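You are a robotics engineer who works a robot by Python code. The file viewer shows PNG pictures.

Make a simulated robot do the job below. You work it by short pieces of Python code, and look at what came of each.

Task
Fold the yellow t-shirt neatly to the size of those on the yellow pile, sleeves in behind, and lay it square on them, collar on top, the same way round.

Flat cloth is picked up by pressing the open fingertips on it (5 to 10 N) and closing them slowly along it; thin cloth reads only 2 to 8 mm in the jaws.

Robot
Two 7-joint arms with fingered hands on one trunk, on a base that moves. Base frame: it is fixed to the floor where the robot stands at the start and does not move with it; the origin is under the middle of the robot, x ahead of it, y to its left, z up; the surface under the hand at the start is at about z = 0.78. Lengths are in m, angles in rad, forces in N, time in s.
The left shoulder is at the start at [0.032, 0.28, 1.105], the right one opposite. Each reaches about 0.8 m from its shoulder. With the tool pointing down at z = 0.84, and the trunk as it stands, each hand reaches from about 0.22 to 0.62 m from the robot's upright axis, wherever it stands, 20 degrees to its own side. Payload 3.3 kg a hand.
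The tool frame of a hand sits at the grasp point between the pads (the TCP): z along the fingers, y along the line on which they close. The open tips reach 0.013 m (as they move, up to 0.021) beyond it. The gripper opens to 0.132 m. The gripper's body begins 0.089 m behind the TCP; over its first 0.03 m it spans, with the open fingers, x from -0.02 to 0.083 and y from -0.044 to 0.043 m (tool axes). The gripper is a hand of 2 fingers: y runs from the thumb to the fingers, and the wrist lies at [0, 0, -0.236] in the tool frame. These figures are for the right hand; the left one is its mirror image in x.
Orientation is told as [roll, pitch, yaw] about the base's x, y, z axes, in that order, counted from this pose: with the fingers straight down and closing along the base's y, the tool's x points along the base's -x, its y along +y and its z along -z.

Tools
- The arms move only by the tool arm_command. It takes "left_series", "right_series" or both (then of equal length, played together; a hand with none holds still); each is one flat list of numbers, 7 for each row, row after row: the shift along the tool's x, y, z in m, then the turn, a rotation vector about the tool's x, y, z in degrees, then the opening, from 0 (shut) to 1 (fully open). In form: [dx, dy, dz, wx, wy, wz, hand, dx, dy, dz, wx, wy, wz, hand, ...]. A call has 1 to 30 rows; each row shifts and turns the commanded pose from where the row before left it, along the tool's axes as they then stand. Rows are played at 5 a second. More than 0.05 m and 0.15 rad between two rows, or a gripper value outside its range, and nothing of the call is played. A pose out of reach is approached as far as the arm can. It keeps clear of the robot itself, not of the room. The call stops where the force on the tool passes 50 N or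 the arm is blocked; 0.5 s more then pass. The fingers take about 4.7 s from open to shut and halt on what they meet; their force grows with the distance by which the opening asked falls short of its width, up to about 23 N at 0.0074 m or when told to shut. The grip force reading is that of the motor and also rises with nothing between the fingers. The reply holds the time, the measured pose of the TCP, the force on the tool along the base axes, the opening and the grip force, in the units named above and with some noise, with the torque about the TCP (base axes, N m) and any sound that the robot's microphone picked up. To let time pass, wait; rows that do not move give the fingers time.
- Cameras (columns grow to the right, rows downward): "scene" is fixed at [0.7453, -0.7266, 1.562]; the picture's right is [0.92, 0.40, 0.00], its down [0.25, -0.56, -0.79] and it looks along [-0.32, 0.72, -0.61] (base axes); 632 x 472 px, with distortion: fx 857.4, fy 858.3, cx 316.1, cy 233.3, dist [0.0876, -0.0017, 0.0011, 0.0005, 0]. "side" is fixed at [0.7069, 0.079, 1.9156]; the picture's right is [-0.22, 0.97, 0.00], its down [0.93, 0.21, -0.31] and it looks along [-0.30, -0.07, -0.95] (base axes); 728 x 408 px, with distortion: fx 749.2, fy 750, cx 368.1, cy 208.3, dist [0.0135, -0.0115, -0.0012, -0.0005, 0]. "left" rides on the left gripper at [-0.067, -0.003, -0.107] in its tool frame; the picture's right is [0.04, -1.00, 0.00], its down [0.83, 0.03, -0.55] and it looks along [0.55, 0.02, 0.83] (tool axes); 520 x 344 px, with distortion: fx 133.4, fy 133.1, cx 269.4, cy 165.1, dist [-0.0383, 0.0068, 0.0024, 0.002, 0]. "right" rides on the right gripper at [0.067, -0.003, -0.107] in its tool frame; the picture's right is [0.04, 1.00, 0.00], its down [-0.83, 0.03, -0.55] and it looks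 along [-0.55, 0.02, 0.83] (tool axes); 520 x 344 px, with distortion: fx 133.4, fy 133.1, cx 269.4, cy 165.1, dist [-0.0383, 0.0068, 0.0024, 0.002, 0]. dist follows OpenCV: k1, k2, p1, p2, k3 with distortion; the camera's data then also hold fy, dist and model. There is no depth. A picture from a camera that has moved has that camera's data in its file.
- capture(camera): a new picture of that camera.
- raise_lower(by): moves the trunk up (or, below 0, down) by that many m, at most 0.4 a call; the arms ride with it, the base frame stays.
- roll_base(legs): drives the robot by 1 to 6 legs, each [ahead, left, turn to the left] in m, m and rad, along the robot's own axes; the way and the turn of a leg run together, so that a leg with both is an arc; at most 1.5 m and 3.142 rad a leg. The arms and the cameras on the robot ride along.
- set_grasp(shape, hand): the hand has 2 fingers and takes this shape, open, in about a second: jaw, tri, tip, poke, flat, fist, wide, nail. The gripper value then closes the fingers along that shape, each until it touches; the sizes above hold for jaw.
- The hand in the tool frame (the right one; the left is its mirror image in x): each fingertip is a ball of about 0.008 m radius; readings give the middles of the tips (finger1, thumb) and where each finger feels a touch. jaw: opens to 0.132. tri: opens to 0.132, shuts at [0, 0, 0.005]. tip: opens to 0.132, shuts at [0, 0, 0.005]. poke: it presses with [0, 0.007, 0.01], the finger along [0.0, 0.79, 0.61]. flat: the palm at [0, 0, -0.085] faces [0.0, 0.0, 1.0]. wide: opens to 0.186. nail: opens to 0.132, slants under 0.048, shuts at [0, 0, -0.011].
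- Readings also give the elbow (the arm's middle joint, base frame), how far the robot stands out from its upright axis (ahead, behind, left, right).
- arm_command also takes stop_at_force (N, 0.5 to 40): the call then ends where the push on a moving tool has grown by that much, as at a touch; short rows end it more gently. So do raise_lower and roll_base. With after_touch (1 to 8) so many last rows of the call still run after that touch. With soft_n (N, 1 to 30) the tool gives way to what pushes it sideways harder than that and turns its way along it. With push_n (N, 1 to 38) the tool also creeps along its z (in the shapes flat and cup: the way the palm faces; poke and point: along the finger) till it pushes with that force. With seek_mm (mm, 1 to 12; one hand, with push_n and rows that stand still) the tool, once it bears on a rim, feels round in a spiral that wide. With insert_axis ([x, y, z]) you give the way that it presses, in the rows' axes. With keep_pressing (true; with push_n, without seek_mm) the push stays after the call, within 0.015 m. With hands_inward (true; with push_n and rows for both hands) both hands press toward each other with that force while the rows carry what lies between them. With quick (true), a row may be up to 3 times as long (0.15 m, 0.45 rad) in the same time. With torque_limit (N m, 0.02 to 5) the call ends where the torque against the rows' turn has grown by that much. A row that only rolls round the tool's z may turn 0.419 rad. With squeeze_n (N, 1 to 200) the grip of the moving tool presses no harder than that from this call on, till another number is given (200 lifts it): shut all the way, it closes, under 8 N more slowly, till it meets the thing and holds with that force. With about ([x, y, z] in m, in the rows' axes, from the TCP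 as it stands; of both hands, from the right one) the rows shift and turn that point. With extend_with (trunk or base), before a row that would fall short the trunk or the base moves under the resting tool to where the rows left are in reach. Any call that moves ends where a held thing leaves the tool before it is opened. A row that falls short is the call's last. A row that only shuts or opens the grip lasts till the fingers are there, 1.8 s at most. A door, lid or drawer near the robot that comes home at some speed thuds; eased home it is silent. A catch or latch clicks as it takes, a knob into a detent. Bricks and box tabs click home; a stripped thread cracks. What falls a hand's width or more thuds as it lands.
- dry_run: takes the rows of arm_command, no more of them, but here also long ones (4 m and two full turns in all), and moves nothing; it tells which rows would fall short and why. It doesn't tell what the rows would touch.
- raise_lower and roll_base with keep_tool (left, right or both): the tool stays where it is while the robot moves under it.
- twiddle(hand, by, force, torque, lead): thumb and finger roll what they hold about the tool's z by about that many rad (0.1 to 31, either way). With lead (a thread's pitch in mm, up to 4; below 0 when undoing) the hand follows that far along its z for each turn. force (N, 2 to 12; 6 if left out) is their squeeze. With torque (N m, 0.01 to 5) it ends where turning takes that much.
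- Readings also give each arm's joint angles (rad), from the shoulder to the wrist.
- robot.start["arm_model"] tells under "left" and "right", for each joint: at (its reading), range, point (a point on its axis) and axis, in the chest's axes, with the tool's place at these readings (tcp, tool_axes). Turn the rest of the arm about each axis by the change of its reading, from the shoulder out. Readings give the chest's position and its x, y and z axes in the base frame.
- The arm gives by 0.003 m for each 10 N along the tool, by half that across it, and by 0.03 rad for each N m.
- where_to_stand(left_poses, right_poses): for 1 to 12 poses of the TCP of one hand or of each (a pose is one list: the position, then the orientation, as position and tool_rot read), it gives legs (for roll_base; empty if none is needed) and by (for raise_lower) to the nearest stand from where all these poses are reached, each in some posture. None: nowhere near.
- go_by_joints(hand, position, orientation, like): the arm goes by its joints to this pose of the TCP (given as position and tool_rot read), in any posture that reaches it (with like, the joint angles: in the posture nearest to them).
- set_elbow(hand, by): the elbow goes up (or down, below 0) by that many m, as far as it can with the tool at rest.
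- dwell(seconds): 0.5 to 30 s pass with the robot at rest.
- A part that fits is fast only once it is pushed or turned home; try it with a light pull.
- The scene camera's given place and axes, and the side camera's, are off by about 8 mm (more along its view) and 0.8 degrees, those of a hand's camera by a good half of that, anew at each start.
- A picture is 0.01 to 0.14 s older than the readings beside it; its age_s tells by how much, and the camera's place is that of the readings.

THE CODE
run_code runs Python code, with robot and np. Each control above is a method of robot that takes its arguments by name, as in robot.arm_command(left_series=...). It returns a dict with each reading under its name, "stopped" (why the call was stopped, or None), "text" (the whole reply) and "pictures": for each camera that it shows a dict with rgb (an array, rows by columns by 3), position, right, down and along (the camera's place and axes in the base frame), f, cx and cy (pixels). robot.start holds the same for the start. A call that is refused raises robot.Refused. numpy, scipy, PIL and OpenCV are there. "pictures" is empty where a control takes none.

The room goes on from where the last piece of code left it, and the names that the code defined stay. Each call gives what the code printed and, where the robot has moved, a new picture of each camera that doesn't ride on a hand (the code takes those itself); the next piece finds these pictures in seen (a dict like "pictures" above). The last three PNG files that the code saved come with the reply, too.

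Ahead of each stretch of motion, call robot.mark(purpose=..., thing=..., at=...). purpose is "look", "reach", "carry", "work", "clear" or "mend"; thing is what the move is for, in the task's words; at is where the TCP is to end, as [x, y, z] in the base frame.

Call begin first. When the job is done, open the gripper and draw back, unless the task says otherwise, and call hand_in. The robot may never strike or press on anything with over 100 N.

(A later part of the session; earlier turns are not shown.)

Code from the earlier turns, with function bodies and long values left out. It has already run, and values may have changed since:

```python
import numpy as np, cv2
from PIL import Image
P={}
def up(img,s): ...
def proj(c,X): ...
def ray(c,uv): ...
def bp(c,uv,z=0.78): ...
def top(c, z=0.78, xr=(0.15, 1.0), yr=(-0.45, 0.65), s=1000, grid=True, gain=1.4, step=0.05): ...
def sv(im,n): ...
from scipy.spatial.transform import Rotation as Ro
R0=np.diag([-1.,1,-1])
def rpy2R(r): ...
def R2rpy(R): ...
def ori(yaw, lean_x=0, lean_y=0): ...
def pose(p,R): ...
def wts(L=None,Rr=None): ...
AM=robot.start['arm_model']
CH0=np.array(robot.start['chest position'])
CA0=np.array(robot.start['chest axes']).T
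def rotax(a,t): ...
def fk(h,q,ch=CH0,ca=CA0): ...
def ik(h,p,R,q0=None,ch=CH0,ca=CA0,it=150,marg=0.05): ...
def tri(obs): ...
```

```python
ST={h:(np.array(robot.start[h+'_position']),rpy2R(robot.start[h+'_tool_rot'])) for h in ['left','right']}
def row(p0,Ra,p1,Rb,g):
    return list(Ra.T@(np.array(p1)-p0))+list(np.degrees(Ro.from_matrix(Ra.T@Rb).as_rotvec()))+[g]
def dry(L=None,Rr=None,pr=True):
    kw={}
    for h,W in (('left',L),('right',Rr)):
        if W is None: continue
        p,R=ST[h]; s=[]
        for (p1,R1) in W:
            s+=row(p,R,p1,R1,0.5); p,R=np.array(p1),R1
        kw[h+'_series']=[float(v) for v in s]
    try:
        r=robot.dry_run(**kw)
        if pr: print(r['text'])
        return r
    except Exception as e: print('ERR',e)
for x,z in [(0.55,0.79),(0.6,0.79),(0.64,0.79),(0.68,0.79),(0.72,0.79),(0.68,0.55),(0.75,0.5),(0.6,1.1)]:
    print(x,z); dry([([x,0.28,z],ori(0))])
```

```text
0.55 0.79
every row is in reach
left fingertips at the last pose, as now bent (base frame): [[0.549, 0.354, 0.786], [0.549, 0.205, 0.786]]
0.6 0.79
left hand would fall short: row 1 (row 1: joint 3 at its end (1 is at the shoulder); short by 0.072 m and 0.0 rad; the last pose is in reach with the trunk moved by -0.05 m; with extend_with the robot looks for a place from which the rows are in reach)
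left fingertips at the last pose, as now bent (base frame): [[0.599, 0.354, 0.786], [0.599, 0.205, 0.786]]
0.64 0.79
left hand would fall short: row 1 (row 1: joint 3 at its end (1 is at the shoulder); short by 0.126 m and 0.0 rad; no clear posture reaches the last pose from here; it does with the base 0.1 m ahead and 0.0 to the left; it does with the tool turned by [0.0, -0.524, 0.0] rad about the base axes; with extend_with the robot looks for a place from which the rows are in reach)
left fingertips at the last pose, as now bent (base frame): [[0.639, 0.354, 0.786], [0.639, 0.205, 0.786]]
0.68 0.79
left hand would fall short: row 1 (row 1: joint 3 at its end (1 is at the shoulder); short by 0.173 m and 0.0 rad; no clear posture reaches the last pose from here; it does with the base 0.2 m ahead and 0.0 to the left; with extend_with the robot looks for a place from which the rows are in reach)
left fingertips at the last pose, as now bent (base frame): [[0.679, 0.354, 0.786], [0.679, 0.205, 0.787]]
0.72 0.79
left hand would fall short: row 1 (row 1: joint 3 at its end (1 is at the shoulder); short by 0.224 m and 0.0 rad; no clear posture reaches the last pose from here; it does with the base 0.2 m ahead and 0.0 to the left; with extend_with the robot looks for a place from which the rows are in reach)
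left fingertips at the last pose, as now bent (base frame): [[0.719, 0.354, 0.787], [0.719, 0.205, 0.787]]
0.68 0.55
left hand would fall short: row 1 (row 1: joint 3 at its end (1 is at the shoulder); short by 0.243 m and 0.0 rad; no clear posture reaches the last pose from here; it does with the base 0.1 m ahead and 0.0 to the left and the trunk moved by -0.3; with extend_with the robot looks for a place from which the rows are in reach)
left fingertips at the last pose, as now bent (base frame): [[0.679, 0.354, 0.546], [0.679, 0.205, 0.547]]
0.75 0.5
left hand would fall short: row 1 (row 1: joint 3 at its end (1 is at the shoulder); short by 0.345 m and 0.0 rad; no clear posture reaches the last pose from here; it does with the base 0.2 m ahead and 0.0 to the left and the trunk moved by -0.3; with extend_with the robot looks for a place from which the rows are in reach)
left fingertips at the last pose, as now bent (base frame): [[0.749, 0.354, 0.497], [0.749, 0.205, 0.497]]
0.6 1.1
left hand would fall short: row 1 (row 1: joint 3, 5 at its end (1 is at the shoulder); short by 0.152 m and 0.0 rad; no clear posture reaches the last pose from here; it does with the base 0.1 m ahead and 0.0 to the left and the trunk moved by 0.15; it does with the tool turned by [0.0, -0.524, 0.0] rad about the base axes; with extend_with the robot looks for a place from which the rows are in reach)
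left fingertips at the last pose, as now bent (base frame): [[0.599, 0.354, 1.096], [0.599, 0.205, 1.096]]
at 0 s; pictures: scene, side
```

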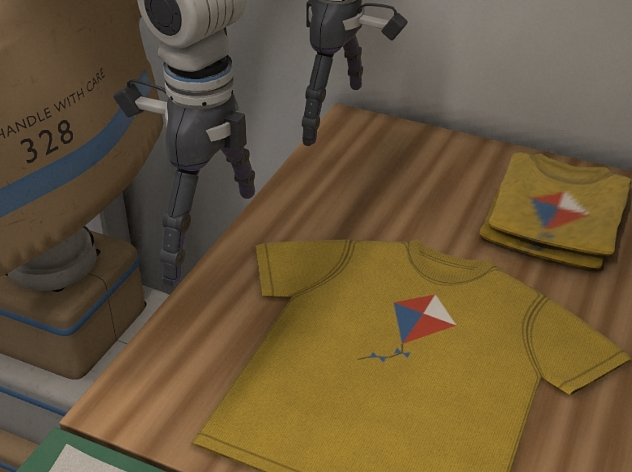

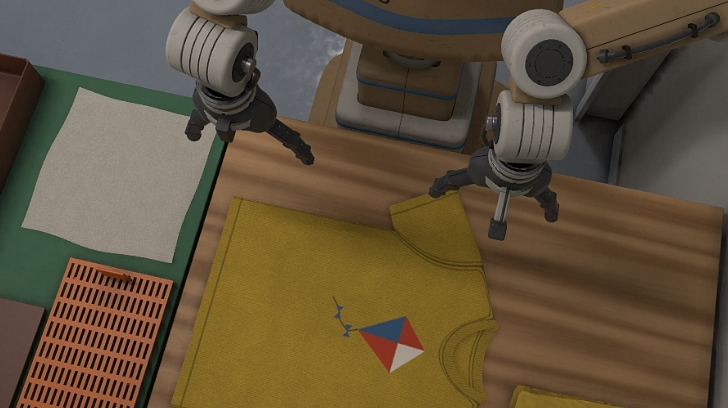

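```python
for z in (0.1,0.2,0.3):
    print(z,bp(P['side'],[(620/2,238/2),(655/2,130/2),(1010/2,180/2)],z).round(3).tolist())
for z in (0.5,0.6):
    print('grey',z,bp(P['side'],[(675/2,235/2),(928/2,283/2)],z).round(3).tolist())
print('wall floor',bp(P['side'],[(1218/2,365/2),(1232/2,262/2),(1240/2,240/2),(1165/2,232/2),(1150/2,238/2)],0).round(3).tolist())
print('table',bp(P['side'],[(1446/2,415/2),(1420/2,810/2),(455/2,285/2)],0.78).round(3).tolist())
def chest(bx,by,th,dz=0):
    Rz=rotax([0,0,1],np.radians(th)); return Rz@(CH0+[0,0,dz])+[bx,by,0], Rz@CA0
def oriab(a,b,yaw=0):  # a lean of the fingers toward +x, b toward +y (roll about x), yaw about the tool's own axis
    return rotax([1,0,0],np.radians(b))@rotax([0,1,0],-np.radians(a))@rotax([0,0,1],np.radians(yaw))@R0
from scipy.optimize import least_squares
def ikfree(h,p,ch,ca,q0=None,yaw=0,wl=0.004,marg=0.06,btarget=25):
    m=AM[h]; rg=np.array(m['range']); q0=np.array(m['at']) if q0 is None else q0
    q0=np.clip(q0,rg[:,0]+marg+1e-3,rg[:,1]-marg-1e-3)
    def f(q):
        pp,R,pts,_=fk(h,q,ch,ca); z=R[:,2]
        a=np.arcsin(z[0]); b=np.arctan2(z[1],-z[2])
        return np.r_[pp-p,0.1*R[0,1],wl*a,wl*(b-np.radians(btarget)),0.001*(q[3]-0.9)]
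    s=least_squares(f,q0,bounds=(rg[:,0]+marg,rg[:,1]-marg),max_nfev=60)
    pp,R,pts,_=fk(h,s.x,ch,ca); z=R[:,2]
    return s.x,np.linalg.norm(pp-p),np.degrees(np.arcsin(z[0])),np.degrees(np.arctan2(z[1],-z[2])),pts
import time
t=time.time()
for asg in ('Lfar','Lnear'):
  for (bx,by) in [(0.08,0.08),(0.08,0.15)]:
    for th in (0,10,20,30,40):
        ch,ca=chest(bx,by,th,0.03); out=[]
        for h in ('left','right'):
            x=0.73 if (h=='left')==(asg=='Lfar') else 0.58
            q=None
            for (y,z) in ((0.29,0.83),(0.495,1.03)):
                q,e,a,b,pts=ikfree(h,np.array([x,y,z]),ch,ca,q)
                out.append('%s e%.3f a%3.0f b%3.0f'%(h[0],e,a,b))
        print(asg,bx,by,th,' | '.join(out))
print(time.time()-t)
```

```text
0.1 [[-0.076, -0.258, 0.1], [-0.242, -0.251, 0.1], [-0.275, 0.231, 0.1]]
0.2 [[-0.033, -0.239, 0.2], [-0.189, -0.233, 0.2], [-0.221, 0.223, 0.2]]
0.3 [[0.01, -0.221, 0.3], [-0.137, -0.215, 0.3], [-0.167, 0.214, 0.3]]
grey 0.5 [[0.081, -0.129, 0.5], [0.075, 0.136, 0.5]]
grey 0.6 [[0.125, -0.114, 0.6], [0.12, 0.132, 0.6]]
wall floor [[-0.117, 0.562, 0.0], [-0.273, 0.561, 0.0], [-0.309, 0.568, -0.0], [-0.298, 0.464, 0.0], [-0.284, 0.445, -0.0]]
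table [[0.22, 0.547, 0.78], [0.531, 0.553, 0.78], [0.288, -0.253, 0.78]]
Lfar 0.08 0.08 0 l e0.000 a 28 b 14 | l e0.000 a 27 b 26 | r e0.000 a 17 b 46 | r e0.103 a 20 b 85
Lfar 0.08 0.08 10 l e0.000 a 38 b  9 | l e0.000 a 36 b 26 | r e0.000 a  6 b 33 | r e0.046 a 20 b 84
Lfar 0.08 0.08 20 l e0.000 a 54 b  7 | l e0.000 a 47 b 26 | r e0.000 a  1 b 26 | r e0.000 a 16 b 70
Lfar 0.08 0.08 30 l e0.026 a 68 b-19 | l e0.000 a 61 b 35 | r e0.000 a -1 b 24 | r e0.000 a  9 b 49
Lfar 0.08 0.08 40 l e0.075 a 70 b-26 | l e0.033 a 76 b 57 | r e0.000 a -2 b 23 | r e0.000 a  5 b 38
Lfar 0.08 0.15 0 l e0.000 a 31 b  9 | l e0.000 a 27 b 23 | r e0.000 a  7 b 34 | r e0.038 a 23 b 85
Lfar 0.08 0.15 10 l e0.000 a 39 b -3 | l e0.000 a 36 b 22 | r e0.000 a  1 b 26 | r e0.000 a 16 b 66
Lfar 0.08 0.15 20 l e0.000 a 58 b -9 | l e0.000 a 48 b 24 | r e0.000 a -1 b 24 | r e0.000 a  8 b 48
Lfar 0.08 0.15 30 l e0.038 a 65 b-35 | l e0.000 a 59 b 28 | r e0.000 a -2 b 23 | r e0.000 a  6 b 37
Lfar 0.08 0.15 40 l e0.088 a 67 b-41 | l e0.024 a 82 b 29 | r e0.000 a -3 b 23 | r e0.000 a  3 b 30
Lnear 0.08 0.08 0 l e0.000 a  2 b 24 | l e0.000 a  7 b 22 | r e0.054 a 43 b 63 | r e0.169 a 32 b 84
Lnear 0.08 0.08 10 l e0.000 a 10 b 17 | l e0.000 a 10 b 25 | r e0.007 a 44 b 58 | r e0.112 a 33 b 83
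Lnear 0.08 0.08 20 l e0.000 a 20 b 11 | l e0.000 a 17 b 26 | r e0.000 a 21 b 39 | r e0.059 a 34 b 82
Lnear 0.08 0.08 30 l e0.000 a 30 b  9 | l e0.000 a 26 b 25 | r e0.000 a  9 b 31 | r e0.010 a 36 b 80
Lnear 0.08 0.08 40 l e0.000 a 42 b  4 | l e0.000 a 37 b 25 | r e0.000 a  2 b 26 | r e0.000 a 21 b 55
Lnear 0.08 0.15 0 l e0.000 a  7 b 18 | l e0.000 a  6 b 22 | r e0.011 a 47 b 57 | r e0.111 a 35 b 83
Lnear 0.08 0.15 10 l e0.000 a 15 b 11 | l e0.000 a 10 b 24 | r e0.000 a 26 b 38 | r e0.055 a 36 b 82
Lnear 0.08 0.15 20 l e0.000 a 24 b  5 | l e0.000 a 17 b 22 | r e0.000 a 12 b 32 | r e0.003 a 39 b 80
Lnear 0.08 0.15 30 l e0.000 a 35 b  1 | l e0.000 a 28 b 22 | r e0.000 a  4 b 27 | r e0.000 a 22 b 52
Lnear 0.08 0.15 40 l e0.000 a 47 b -7 | l e0.000 a 39 b 20 | r e0.000 a  0 b 25 | r e0.000 a 13 b 41
4.5448362827301025
at 0 s; pictures: none, as the robot has not moved
```

```python
def cap(c,n=4):
    ps=[robot.capture(camera=c)['pictures'][c] for _ in range(n)]
    p=dict(ps[-1]); p['rgb']=np.mean([q['rgb'].astype(float) for q in ps],0).round().astype(np.uint8); p['name']=c
    return p
P0={c:cap(c,6) for c in ['scene','side','left','right']}
def crops(c,pts,r=14,s=8,gain=1.6,cols=5):
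    tiles=[]
    im=cv2.copyMakeBorder(c['rgb'],60,60,60,60,cv2.BORDER_CONSTANT)
    for name,(u,v) in pts.items():
        M=np.array([[1/s,0,u+60-r],[0,1/s,v+60-r]])
        t=cv2.warpAffine(im,M,(2*r*s,2*r*s),flags=cv2.INTER_CUBIC|cv2.WARP_INVERSE_MAP)
        t=np.clip(t*gain,0,255).astype(np.uint8).copy()
        cv2.drawMarker(t,(r*s,r*s),(0,255,0),cv2.MARKER_CROSS,12,1)
        cv2.putText(t,'%s %.1f %.1f'%(name,u,v),(2,12),0,0.4,(255,255,255),1)
        tiles.append(t)
    while len(tiles)%cols: tiles.append(np.zeros_like(tiles[0]))
    return np.vstack([np.hstack(tiles[i:i+cols]) for i in range(0,len(tiles),cols)])
O={}
O['scene']=dict(kc=(423.5,313.5),kl=(394,302),kt=(435,294),kr=(456,324),kb=(402.5,343),hemN=(192.5,442.5),slN1=(255.7,245.5),slN2=(262,295.5),slF1=(631.5,358.5),slF2=(569.5,394),tabNR=(60,423.5),pitF=(540.5,376),Rth=(171.5,276),Rf=(246.5,190),Lth=(309,137.5),Lf=(355.5,83))
O['side']=dict(kc=(398,342.5),kl=(405.5,315.7),kt=(424,350.3),kr=(390,372.3),kb=(358.3,329.5),hemN=(233.5,196.3),slN2=(389.3,206),hemF=(171,405),tabNL=(722.5,207.3),tw1=(79,87.3),tw2=(22,226.7),tw3=(172,262.3),Rth=(193.5,134.5),Rf=(308,158.7),Lth=(435,192),Lf=(551,216))
O['left']=dict(kc=(313,12.3),kl=(309,41.7),kt=(290,12.3),kb=(347,16.5),hemN=(428,107),slN1=(289,145.7),slN2=(324.3,126.3),tabNL=(153,166),tabNR=(408,159.5),tw1=(504,151),Lf=(198.5,159),Lth=(344.5,155))
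O['right']=dict(kb=(318,163),hemN=(240,106.3),hemF=(246.7,196),slN1=(385.3,70),slN2=(339,95.3),slF2=(307.3,204.3),tabNR=(218,26.5),tw1=(87.5,36.3),tw2=(141.5,146),tw3=(221.5,150),Rth=(189.5,159.5),Rf=(339.5,163.5))
sv(crops(P0['scene'],O['scene'],cols=6),'a.png'); sv(crops(P0['side'],O['side'],cols=6),'b.png')
sv(np.vstack([crops(P0['left'],O['left'],cols=6),crops(P0['right'],O['right'],cols=6)]),'c.png')
```

```text
at 0 s; pictures: a.png, b.png, c.png
```

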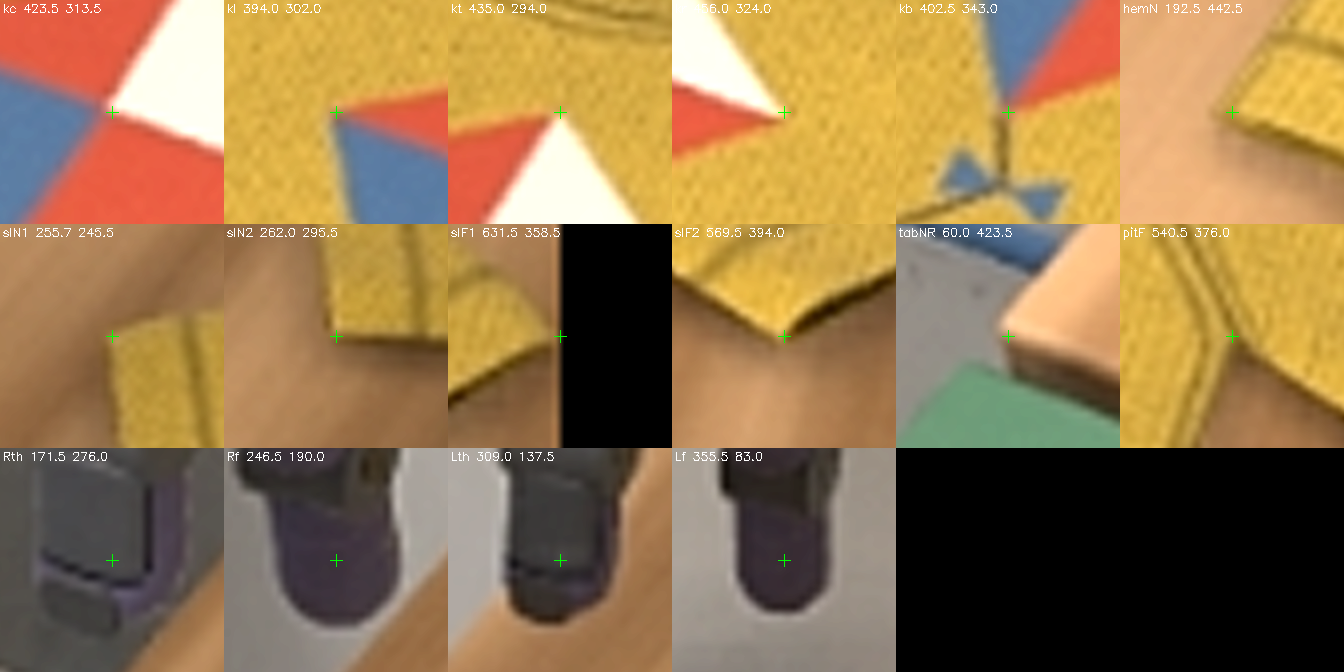

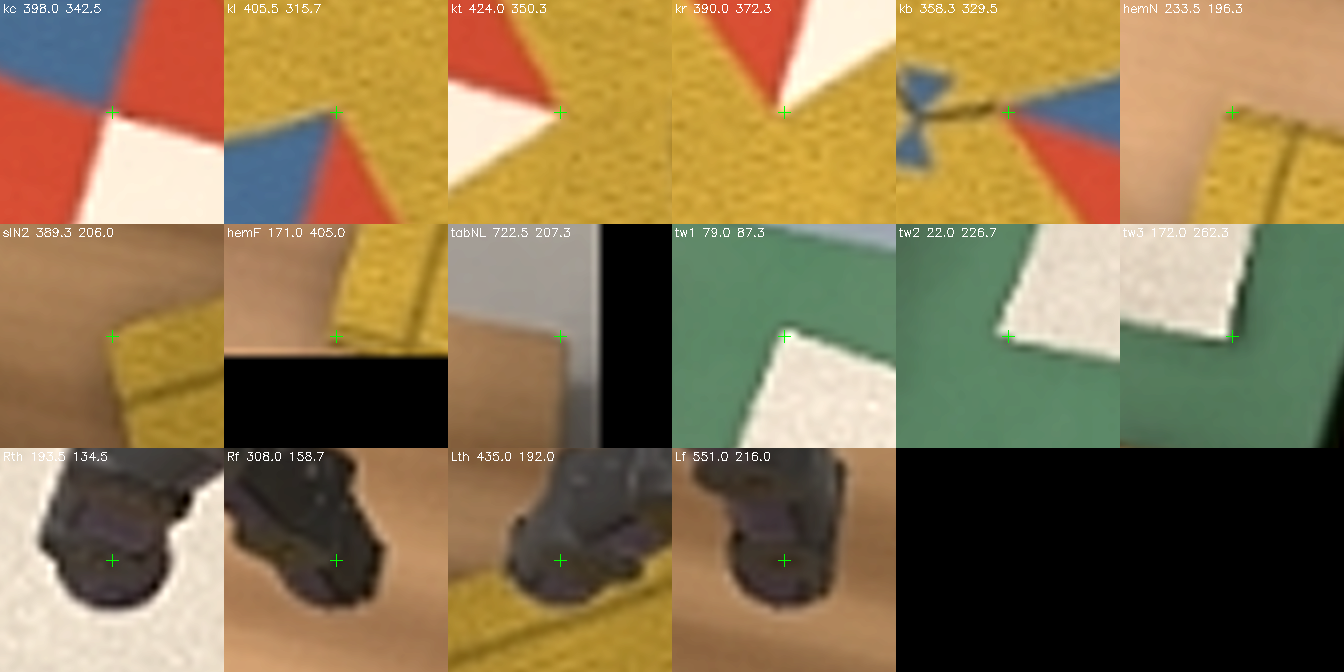

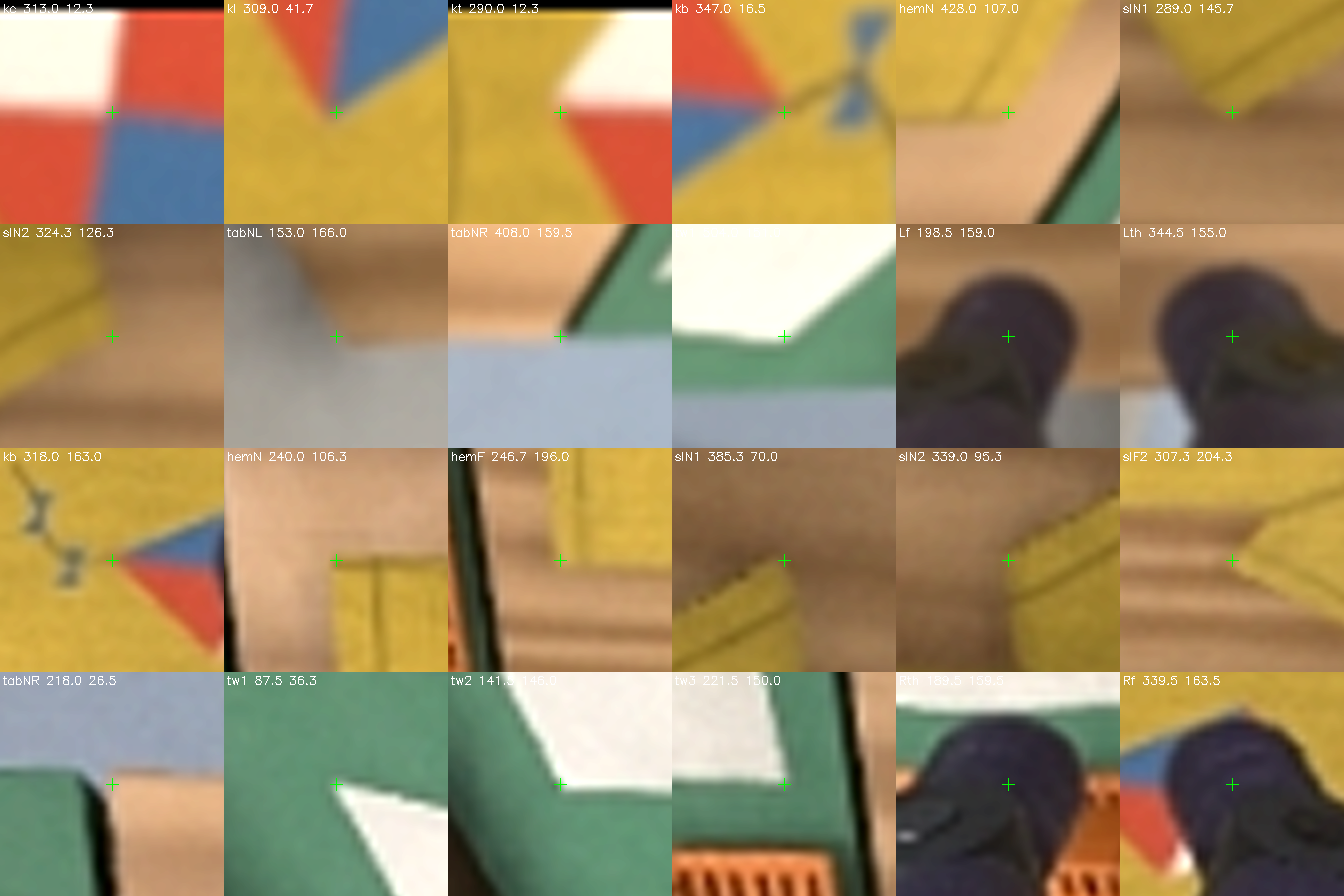

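```python
O['scene'].update(kc=(423,312.8),kl=(393,302),kt=(435,293.8),kr=(456.3,324.8),kb=(401.8,343.3),hemN=(190.5,442.5),slN1=(255,245.3),slN2=(260.8,295.2),slF1=(631,359),slF2=(569.5,394.7),tabNR=(58.7,423.8),pitF=(541,376),Rth=(171.8,277.5),Rf=(246.8,191),Lth=(308.7,138.8),Lf=(355.3,83.8),pkc=(450+652/6-0.4,130+463/6-0.4),pkl=(450+480/6-.4,130+405/6-.4),pkb=(450+570/6-.4,130+600/6-.4),pkr=(450+842/6-.4,130+502/6-.4),pkt=(450+695/6-.4,130+367/6-.4))
O['side'].update(kc=(397.4,342.5),kl=(405.5,315.4),kt=(424.3,350.8),kr=(389.2,372.6),kb=(357.3,329.3),hemN=(232.8,195.7),slN2=(388.5,206),hemF=(170,405.6),tabNL=(723.5,207.5),tw1=(79,86),tw2=(20.3,226.3),tw3=(171.3,263),Rth=(193.7,134),Rf=(307.8,158.5),Lth=(434.8,191.5),Lf=(551,216))
O['left'].update(kc=(313,11.7),kl=(308,42.8),kt=(289,11.5),kb=(347.5,16.2),hemN=(428.3,107.8),slN1=(288.5,146.5),slN2=(324.3,126.3),tabNL=(153.5,167.3),tabNR=(408.3,159.6),tw1=(504,151.8),Lf=(199,159.2),Lth=(343.6,154.6))
O['right'].update(kb=(318,162.7),hemN=(239.2,105.7),hemF=(246.2,196.2),slN1=(385.5,69.3),slN2=(338.7,95.2),slF2=(307.2,204.6),tabNR=(217,24.8),tw1=(87,36),tw2=(141.5,146.8),tw3=(221.7,149.8),Rth=(190,159.8),Rf=(340,163.6),pkc=(350+395/8-.44,150+378/8-.44),pkl=(350+455/8-.44,150+315/8-.44),pkb=(350+275/8-.44,150+375/8-.44),pkr=(350+338/8-.44,150+445/8-.44),pkt=(350+480/8-.44,150+385/8-.44))
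rd=robot.capture(camera='side'); print(rd.keys())
known={}
for h,k in (('left','L'),('right','R')):
    p,R=ST[h]; ft=np.array(robot.start[h+'_fingertips']); known[k+'f']=p+R@ft[0]; known[k+'th']=p+R@ft[1]
def corr(c,x):
    c=dict(c); B=np.stack([c['right'],c['down'],c['along']],1)
    c['position']=c['position']+B@x[:3]; B=B@Ro.from_rotvec(x[3:]).as_matrix()
    c['right'],c['down'],c['along']=B.T; return c
cams=['scene','side','left','right']
VIEWS=[(P0[c],O[c]) for c in cams]
def BA(VIEWS,zt=None,verbose=True):
    names=sorted({n for _,o in VIEWS for n in o if n not in known})
    X0=[]
    for n in names:
        c,o=[v for v in VIEWS if n in v[1]][0]; X0.append(bp(c,[o[n]],0.79)[0])
    def unpack(x): return {c:x[6*i:6*i+6] for i,c in enumerate(cams)},dict(zip(names,x[25:].reshape(-1,3))),x[24]
    def f(x):
        C,X,z=unpack(x); r=[]
        for c in cams:
            s=(0.005,0.008) if c in('scene','side') else (0.003,0.005)
            r+=list(C[c][:3]/s[0])+list(C[c][3:]/s[1])
        for c,o in VIEWS:
            cc=corr(c,C[c['name']])
            pts=np.array([known[n] if n in known else X[n] for n in o]); w=np.array([1.0 if n in known else (1.0 if n[0]=='p' and n[1]=='k' else 0.6) for n in o])
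            r+=list(((proj(cc,pts)-np.array(list(o.values())))/w[:,None]).ravel())
        for n in names:
            if n.startswith('tab'): r.append((X[n][2]-z)/0.001)
            elif n[0]=='k' or n[:2] in('he','sl','pi','sh'): r.append((X[n][2]-z-0.003)/0.001)
        r.append((z-(zt or 0.78))/(0.001 if zt else 0.01))
        return np.array(r)
    s=least_squares(f,np.r_[np.zeros(24),0.78,np.ravel(X0)],loss='soft_l1',x_scale=0.01)
    C,X,z=unpack(s.x)
    if verbose:
        print('cost',s.cost,'z',z)
        for c in cams: print(c,(C[c][:3]*1000).round(1),np.degrees(C[c][3:]).round(2))
        for n in names: print(n,X[n].round(4))
    return C,X,z
CAL,XP,ZT=BA(VIEWS)
def cc(p): return corr(p,CAL[p['name']])
a=top(cc(P0['scene']),ZT+0.003,xr=(0.2,0.86),yr=(-0.3,0.6),s=1400);b=top(cc(P0['side']),ZT+0.003,xr=(0.2,0.86),yr=(-0.3,0.6),s=1400)
sv(np.where((a.sum(2,keepdims=True)>200)&(b.sum(2,keepdims=True)>200),a//2+b//2,np.maximum(a,b)),'a.png')
```

```text
dict_keys(['stopped', 'text', 'taken', 'pictures'])
cost 20.332418482285508 z 0.7805318912005371
scene [ 2.9 -5.7  3.7] [-0.83 -0.17 -0.46]
side [-3.1 -0.4  6.1] [ 0.11 -0.09  0.18]
left [-0.2  2.5 -5.3] [-0.06  0.1  -0.27]
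right [ 3.8 -3.1 -0.7] [-0.23  0.37  0.26]
hemF [ 0.7046 -0.2233  0.7832]
hemN [ 0.3736 -0.2232  0.784 ]
kb [0.5363 0.0177 0.7834]
kc [0.543  0.0806 0.7839]
kl [0.5003 0.0841 0.7836]
kr [0.5887 0.0781 0.7834]
kt [0.5456 0.1225 0.7834]
pitF [0.706  0.0366 0.7835]
pkb [0.6518 0.281  0.8143]
pkc [0.6574 0.3476 0.8104]
pkl [0.6148 0.3483 0.8141]
pkr [0.702  0.3442 0.8143]
pkt [0.6588 0.3894 0.8122]
slF1 [0.7986 0.1103 0.7835]
slF2 [0.7422 0.022  0.7832]
slN1 [0.2791 0.1133 0.7836]
slN2 [0.3355 0.0224 0.7838]
tabNL [0.2216 0.5396 0.7806]
tabNR [ 0.2218 -0.2581  0.7803]
tw1 [ 0.2443 -0.5263  0.7823]
tw2 [ 0.4958 -0.5333  0.7837]
tw3 [ 0.5001 -0.2859  0.7828]
at 0 s; pictures: a.png
```

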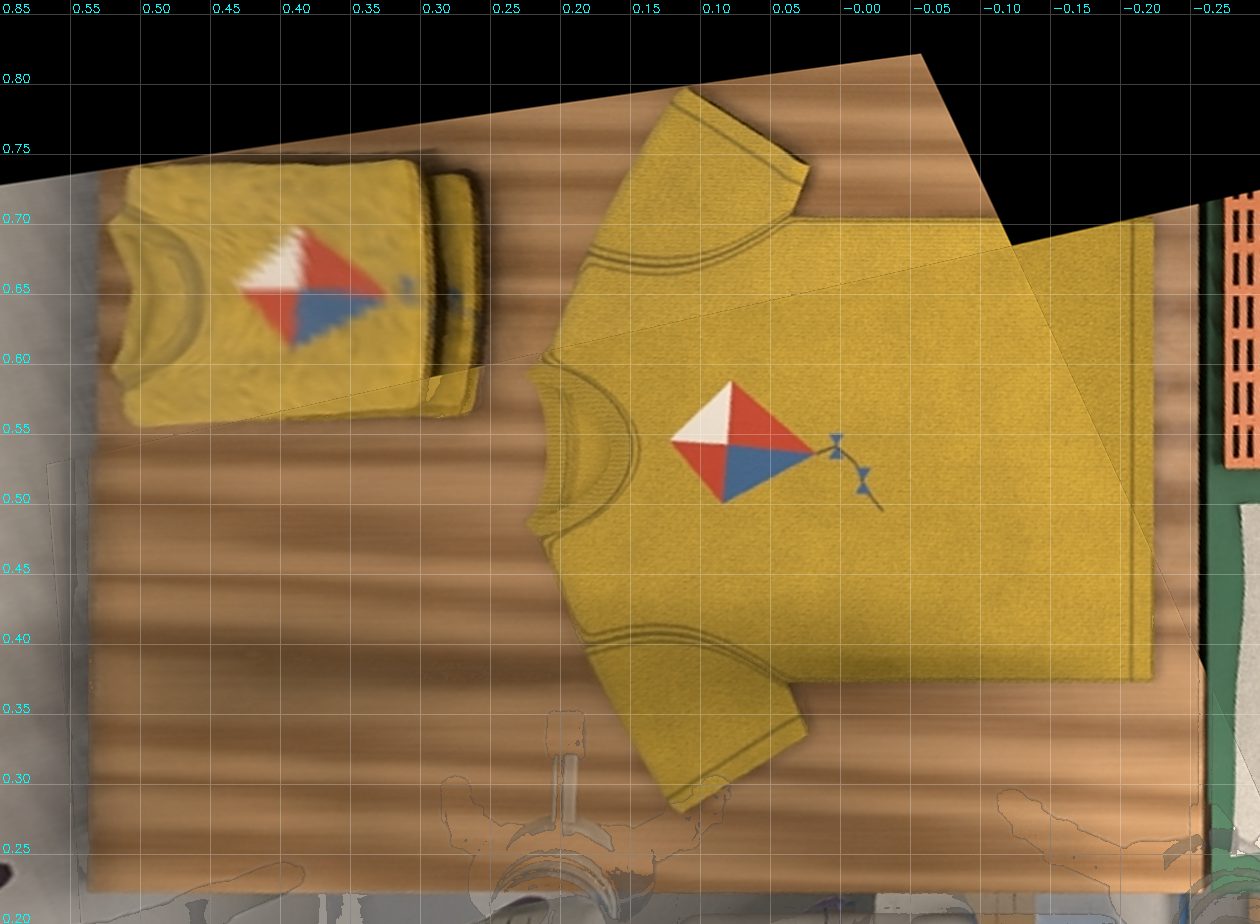

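```python
kw=dict(xr=(0.53,0.8),yr=(0.22,0.54),s=2400,step=0.02)
sv(np.hstack([top(cc(P0['scene']),0.812,**kw),top(cc(P0['right']),0.812,**kw)]),'a.png')
sv(np.hstack([top(cc(P0['side']),0.80,**kw),top(cc(P0['left']),0.80,**kw)]),'b.png')
```

```text
at 0 s; pictures: a.png, b.png
```

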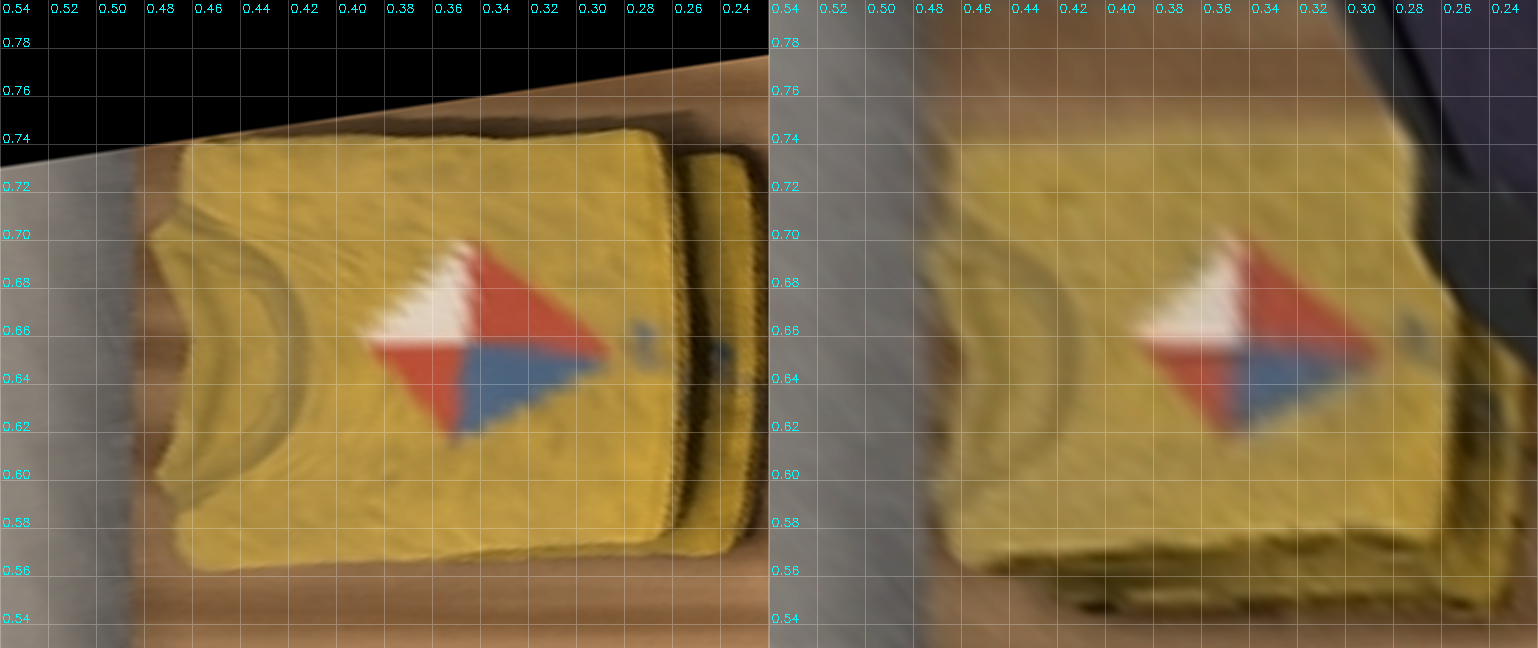

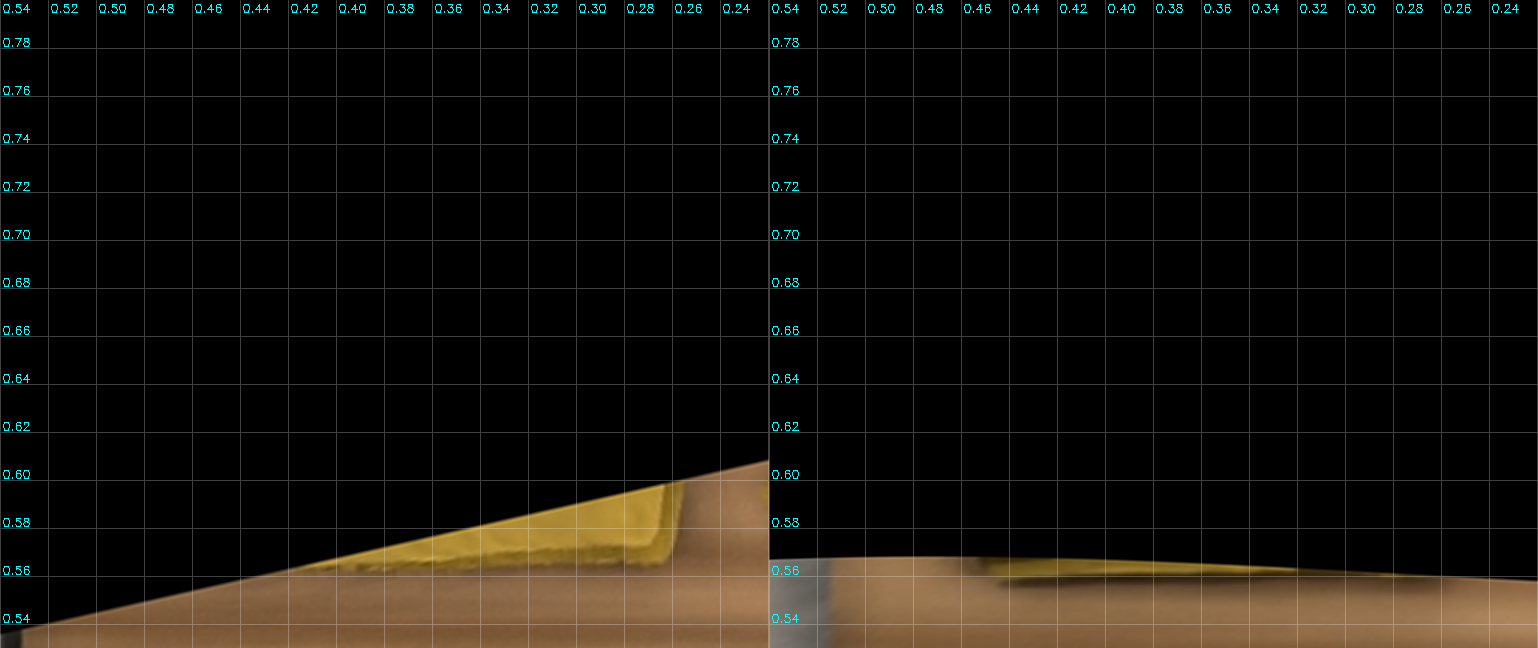

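```python
from scipy.spatial.transform import Slerp
H=['left','right']
CMD={h:[ST[h][0].copy(),rpy2R([0,0,0]),1.0] for h in H}
LAST=robot.start
def show(r):
    print('stopped',r['stopped'],'clock',r.get('clock'))
    for h in H:
        print(h,np.round(r[h+'_position'],4),np.round(r[h+'_tool_rot'],3),'F',r[h+'_force'],'gap',r[h+'_finger_gap'],'grip',r[h+'_grip_force'],'tips',r[h+'_fingertips'])
        print('    q',r[h+'_joint angles'],'elbow',r[h+'_elbow'],'cmd err',np.round((np.array(r[h+'_position'])-CMD[h][0])*1000,1))
    print(r['robot x, y, heading'],r['chest position'],r['stands out'])
def sync(r,hs=H,rot=False):
    for h in hs:
        CMD[h][0]=np.array(r[h+'_position'])
        if rot: CMD[h][1]=rpy2R(r[h+'_tool_rot'])
def seg(a,b,n,ease=True):
    sl=Slerp([0,1],Ro.from_matrix([a[1],b[1]])); out=[]
    for i in range(1,n+1):
        t=i/n
        if ease: t=0.5*t+0.5*(3*t*t-2*t**3)
        out.append([np.array(a[0])*(1-t)+np.array(b[0])*t,sl(t).as_matrix(),a[2]*(1-t)+b[2]*t])
    return out
def series(paths,start=None):
    kw={}
    for h,W in paths.items():
        p,R,_=(start or CMD)[h]; s=[]
        for p1,R1,g in W:
            s+=row(p,R,p1,R1,min(1,max(0,g))); p,R=np.array(p1),R1
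        kw[h+'_series']=[float(v) for v in s]
    return kw
def check(paths,start=None):
    kw=series(paths,start)
    for k,v in kw.items():
        a=np.array(v).reshape(-1,7); print(k,len(a),'max step',np.linalg.norm(a[:,:3],axis=1).max().round(4),np.radians(np.linalg.norm(a[:,3:6],axis=1).max()).round(3))
    r=robot.dry_run(**kw); t='\n'.join(l for l in r['text'].split('\n') if 'fingertips' not in l); print(t); return 'every row is in reach' in t
def play(paths,**o):
    global LAST
    r=robot.arm_command(**series(paths),**o); LAST=r
    for h,W in paths.items(): CMD[h]=[np.array(W[-1][0],float),W[-1][1],W[-1][2]]
    show(r)
    if r['stopped'] or 'short' in r['text']: print(r['text'])
    return r
G0=0.34
tg={'left':[np.array([0.449,0.178,0.815]),ori(90),G0],'right':[np.array([0.449,-0.203,0.815]),ori(90),G0]}
paths={h:seg(CMD[h],tg[h],14) for h in H}
if check(paths):
    robot.mark(purpose='reach',thing='yellow t-shirt, near fold line at shoulder and hem',at=[0.449,0.178,0.80])
    r=play(paths); print(r['text'])
    P1={c:cap(c,3) for c in cams}
    sv(np.vstack([up(P1['left']['rgb'],2),up(P1['right']['rgb'],2)]),'a.png')
    kw=dict(xr=(0.25,0.65),yr=(-0.27,0.27),s=1400)
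    sv(np.hstack([top(cc(P1['left']),0.7835,**kw),top(cc(P1['right']),0.7835,**kw)]),'b.png')
```

```text
left_series 14 max step 0.0185 0.14
right_series 14 max step 0.0214 0.14
every row is in reach
stopped None clock 3.3
left [0.4487 0.1773 0.8148] [0.004 0.    1.571] F [0.1, 0.0, 0.1] gap 0.0421 grip 0.0 tips [[0.0003, 0.0283, 0.0038], [0.0001, -0.0267, 0.0043]]
    q [1.932, 0.241, -2.046, 1.466, -1.203, 0.333, -0.354] elbow [0.312, 0.325, 1.179] cmd err [-0.3 -0.7 -0.2]
right [ 0.4476 -0.203   0.8144] [ 0.009 -0.003  1.574] F [-0.1, -0.3, 0.1] gap 0.0418 grip 0.1 tips [[0.0004, 0.0273, 0.0037], [-0.0004, -0.0272, 0.0044]]
    q [2.03, 0.272, -2.225, 1.543, -1.037, 0.403, -0.323] elbow [0.303, -0.337, 1.201] cmd err [-1.4  0.  -0.6]
[-0.0008, -0.0019, -0.002] [0.0175, -0.0002, 1.105] [0.52, 0.28, 0.4, 0.41]
clock: 3.3
left_position: [0.4487, 0.1773, 0.8148]
left_tool_rot: [0.004, 0.0, 1.571]
left_force: [0.1, 0.0, 0.1]
left_ft_torque: [0.0, 0.02, 0.0]
left_finger_gap: 0.0421
left_grip_force: 0.0
left_shape: jaw
left_fingertips: [[0.0003, 0.0283, 0.0038], [0.0001, -0.0267, 0.0043]]
left_joint angles: [1.932, 0.241, -2.046, 1.466, -1.203, 0.333, -0.354]
left_elbow: [0.312, 0.325, 1.179]
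right_position: [0.4476, -0.203, 0.8144]
right_tool_rot: [0.009, -0.003, 1.574]
right_force: [-0.1, -0.3, 0.1]
right_ft_torque: [0.05, -0.01, 0.01]
right_finger_gap: 0.0418
right_grip_force: 0.1
right_shape: jaw
right_fingertips: [[0.0004, 0.0273, 0.0037], [-0.0004, -0.0272, 0.0044]]
right_joint angles: [2.03, 0.272, -2.225, 1.543, -1.037, 0.403, -0.323]
right_elbow: [0.303, -0.337, 1.201]
left joints allow a turn about the tool's z of: [2.793, -3.491]
right joints allow a turn about the tool's z of: [3.491, -2.793]
trunk travel left (down, up): [-0.387, 0.374]
robot x, y, heading: [-0.0008, -0.0019, -0.002]
stands out: [0.52, 0.28, 0.4, 0.41]
chest position: [0.0175, -0.0002, 1.105]
chest axes: [[0.998, 0.0, -0.0626], [0.0, 1.0, 0.0001], [0.0626, -0.0001, 0.998]]
at 3 s; pictures: scene, side, a.png, b.png
```

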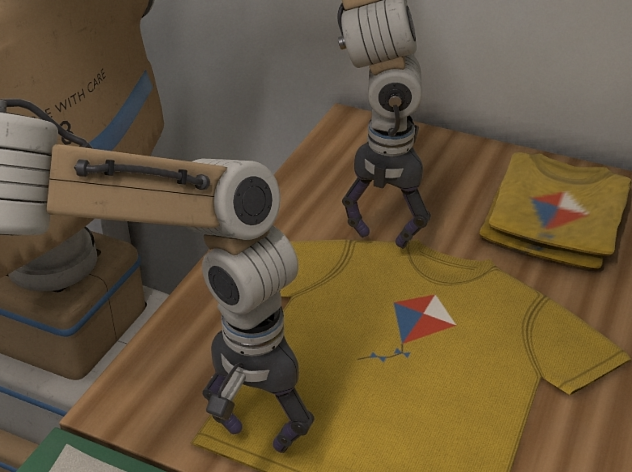

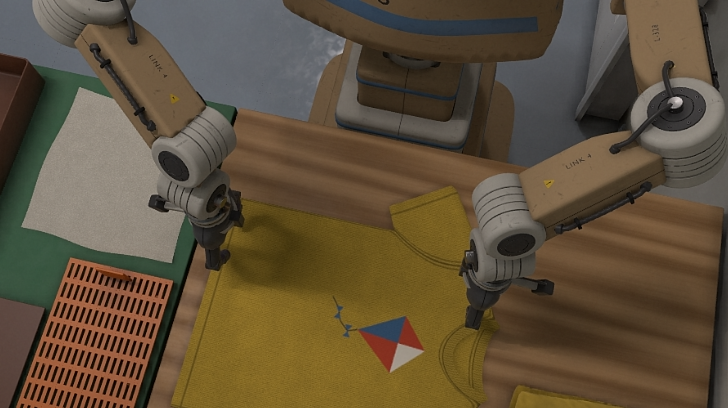

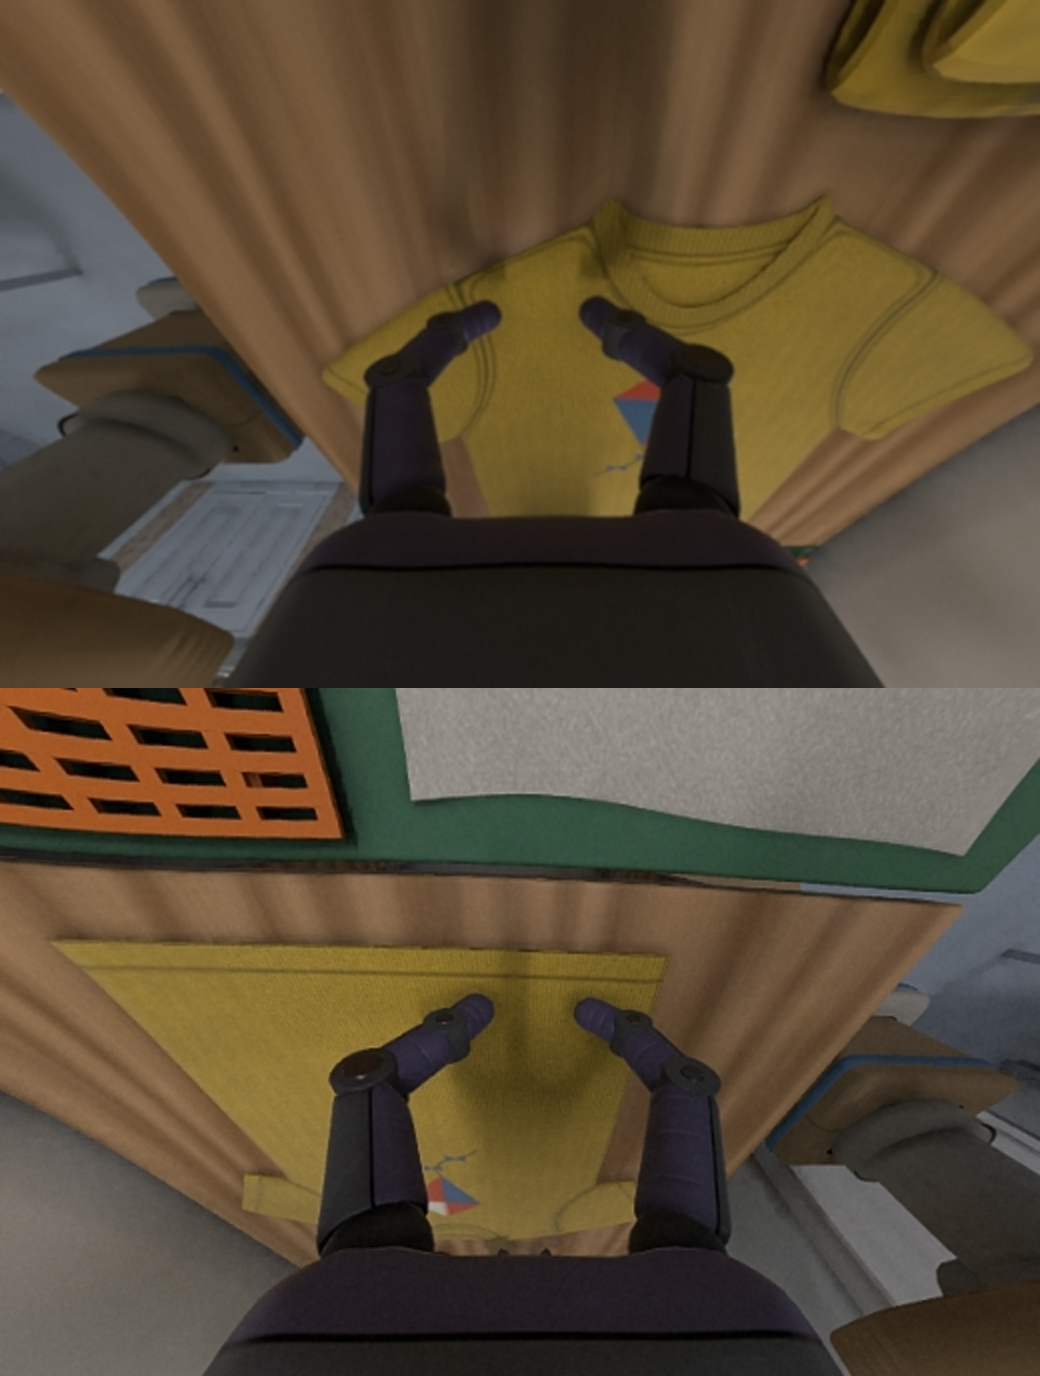

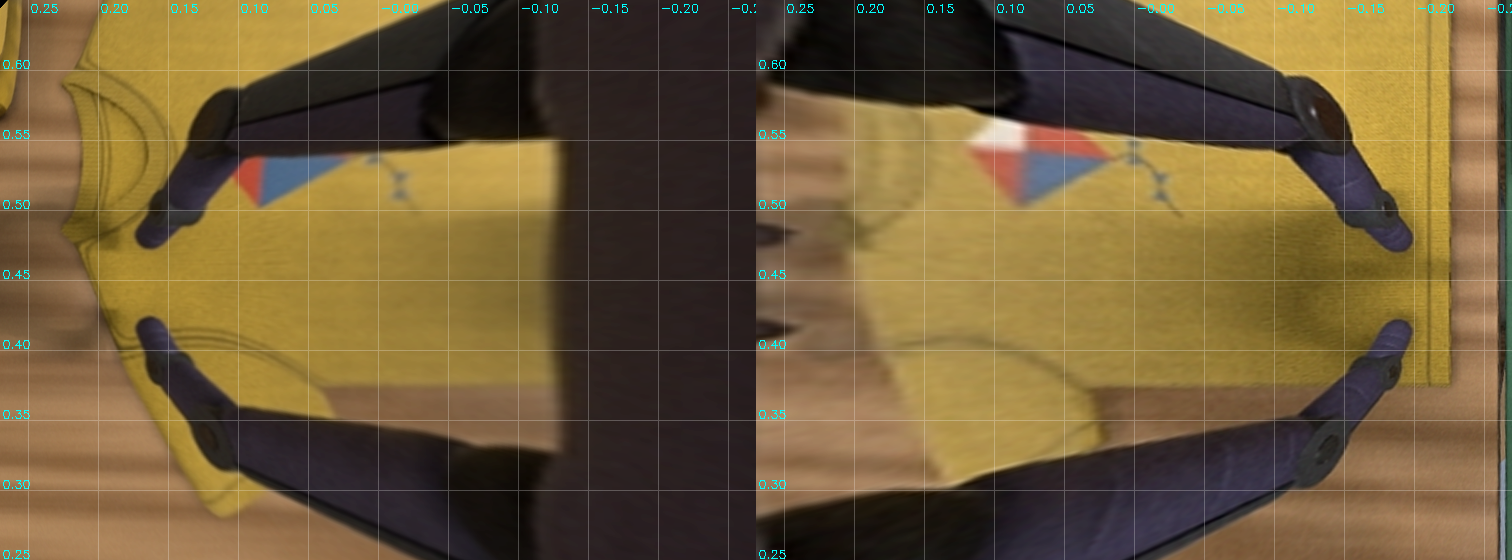

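```python
tg={'left':[np.array([0.449,0.178,0.7975]),ori(90),G0],'right':[np.array([0.450,-0.203,0.7975]),ori(90),G0]}
r=play({h:seg(CMD[h],tg[h],3) for h in H})
def still(gs,hs=H): return {h:[[CMD[h][0].copy(),CMD[h][1],g] for g in gs] for h in hs}
r=play(still([G0]*3+list(np.linspace(G0,0,13)[1:])+[0,0]),push_n=7)
print(r['text'][-900:])
def look(n=2,names=('left','right'),s=2,gain=1.4):
    global PL
    PL={c:cap(c,n) for c in cams}
    sv(np.clip(np.vstack([up(PL[c]['rgb'],s) for c in names])*gain,0,255).astype(np.uint8),'a.png')
    return PL
look();
```

```text
stopped None clock 5.2
left [0.4475 0.1785 0.7988] [0.004 0.    1.569] F [0.0, -0.2, 0.0] gap 0.0457 grip 0.1 tips [[-0.0003, 0.0301, 0.0055], [0.0011, -0.0308, 0.0035]]
    q [1.895, 0.244, -2.054, 1.466, -1.18, 0.298, -0.354] elbow [0.314, 0.326, 1.169] cmd err [-1.5  0.5  1.3]
right [ 0.4479 -0.2023  0.7985] [ 0.007 -0.003  1.572] F [-0.1, 0.0, 0.3] gap 0.0446 grip 0.0 tips [[0.0005, 0.03, 0.0053], [-0.0003, -0.0305, 0.0032]]
    q [1.972, 0.276, -2.201, 1.522, -1.051, 0.358, -0.337] elbow [0.307, -0.338, 1.186] cmd err [-2.1  0.7  1. ]
[-0.0008, -0.0019, -0.002] [0.0173, -0.0001, 1.1058] [0.52, 0.28, 0.4, 0.41]
stopped None clock 12.3
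left [0.4481 0.178  0.7934] [-0.002  0.002  1.571] F [1.2, 0.4, 6.5] gap 0.0094 grip 23.0 tips [[0.0007, 0.0074, 0.0029], [0.0006, -0.0098, 0.0031]]
    q [1.881, 0.243, -2.056, 1.459, -1.173, 0.284, -0.356] elbow [0.315, 0.326, 1.165] cmd err [-0.9  0.  -4.1]
right [ 0.4483 -0.2024  0.7923] [ 0.003 -0.005  1.571] F [0.9, 0.0, 6.1] gap 0.0101 grip 23.1 tips [[0.0007, 0.0078, 0.0028], [0.0002, -0.0094, 0.002]]
    q [1.955, 0.276, -2.201, 1.515, -1.044, 0.342, -0.34] elbow [0.309, -0.338, 1.182] cmd err [-1.7  0.6 -5.2]
[-0.0008, -0.0019, -0.002] [0.0167, -0.0001, 1.1058] [0.51, 0.28, 0.4, 0.41]
 [1.881, 0.243, -2.056, 1.459, -1.173, 0.284, -0.356]
left_elbow: [0.315, 0.326, 1.165]
right_position: [0.4483, -0.2024, 0.7923]
right_tool_rot: [0.003, -0.005, 1.571]
right_force: [0.9, 0.0, 6.1]
right_mean force: [0.15, -0.14, 6.2]
right_ft_torque: [0.03, -0.09, 0.01]
right_finger_gap: 0.0101
right_grip_force: 23.1
right_shape: jaw
right_fingertips: [[0.0007, 0.0078, 0.0028], [0.0002, -0.0094, 0.002]]
right_joint angles: [1.955, 0.276, -2.201, 1.515, -1.044, 0.342, -0.34]
right_elbow: [0.309, -0.338, 1.182]
left joints allow a turn about the tool's z of: [2.793, -3.491]
right joints allow a turn about the tool's z of: [3.491, -2.793]
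trunk travel left (down, up): [-0.387, 0.374]
robot x, y, heading: [-0.0008, -0.0019, -0.002]
stands out: [0.51, 0.28, 0.4, 0.41]
chest position: [0.0167, -0.0001, 1.1058]
chest axes: [[0.9981, 0.0, -0.0616], [0.0, 1.0, 0.0001], [0.0616, -0.0001, 0.9981]]
at 12 s; pictures: scene, side, a.png
```

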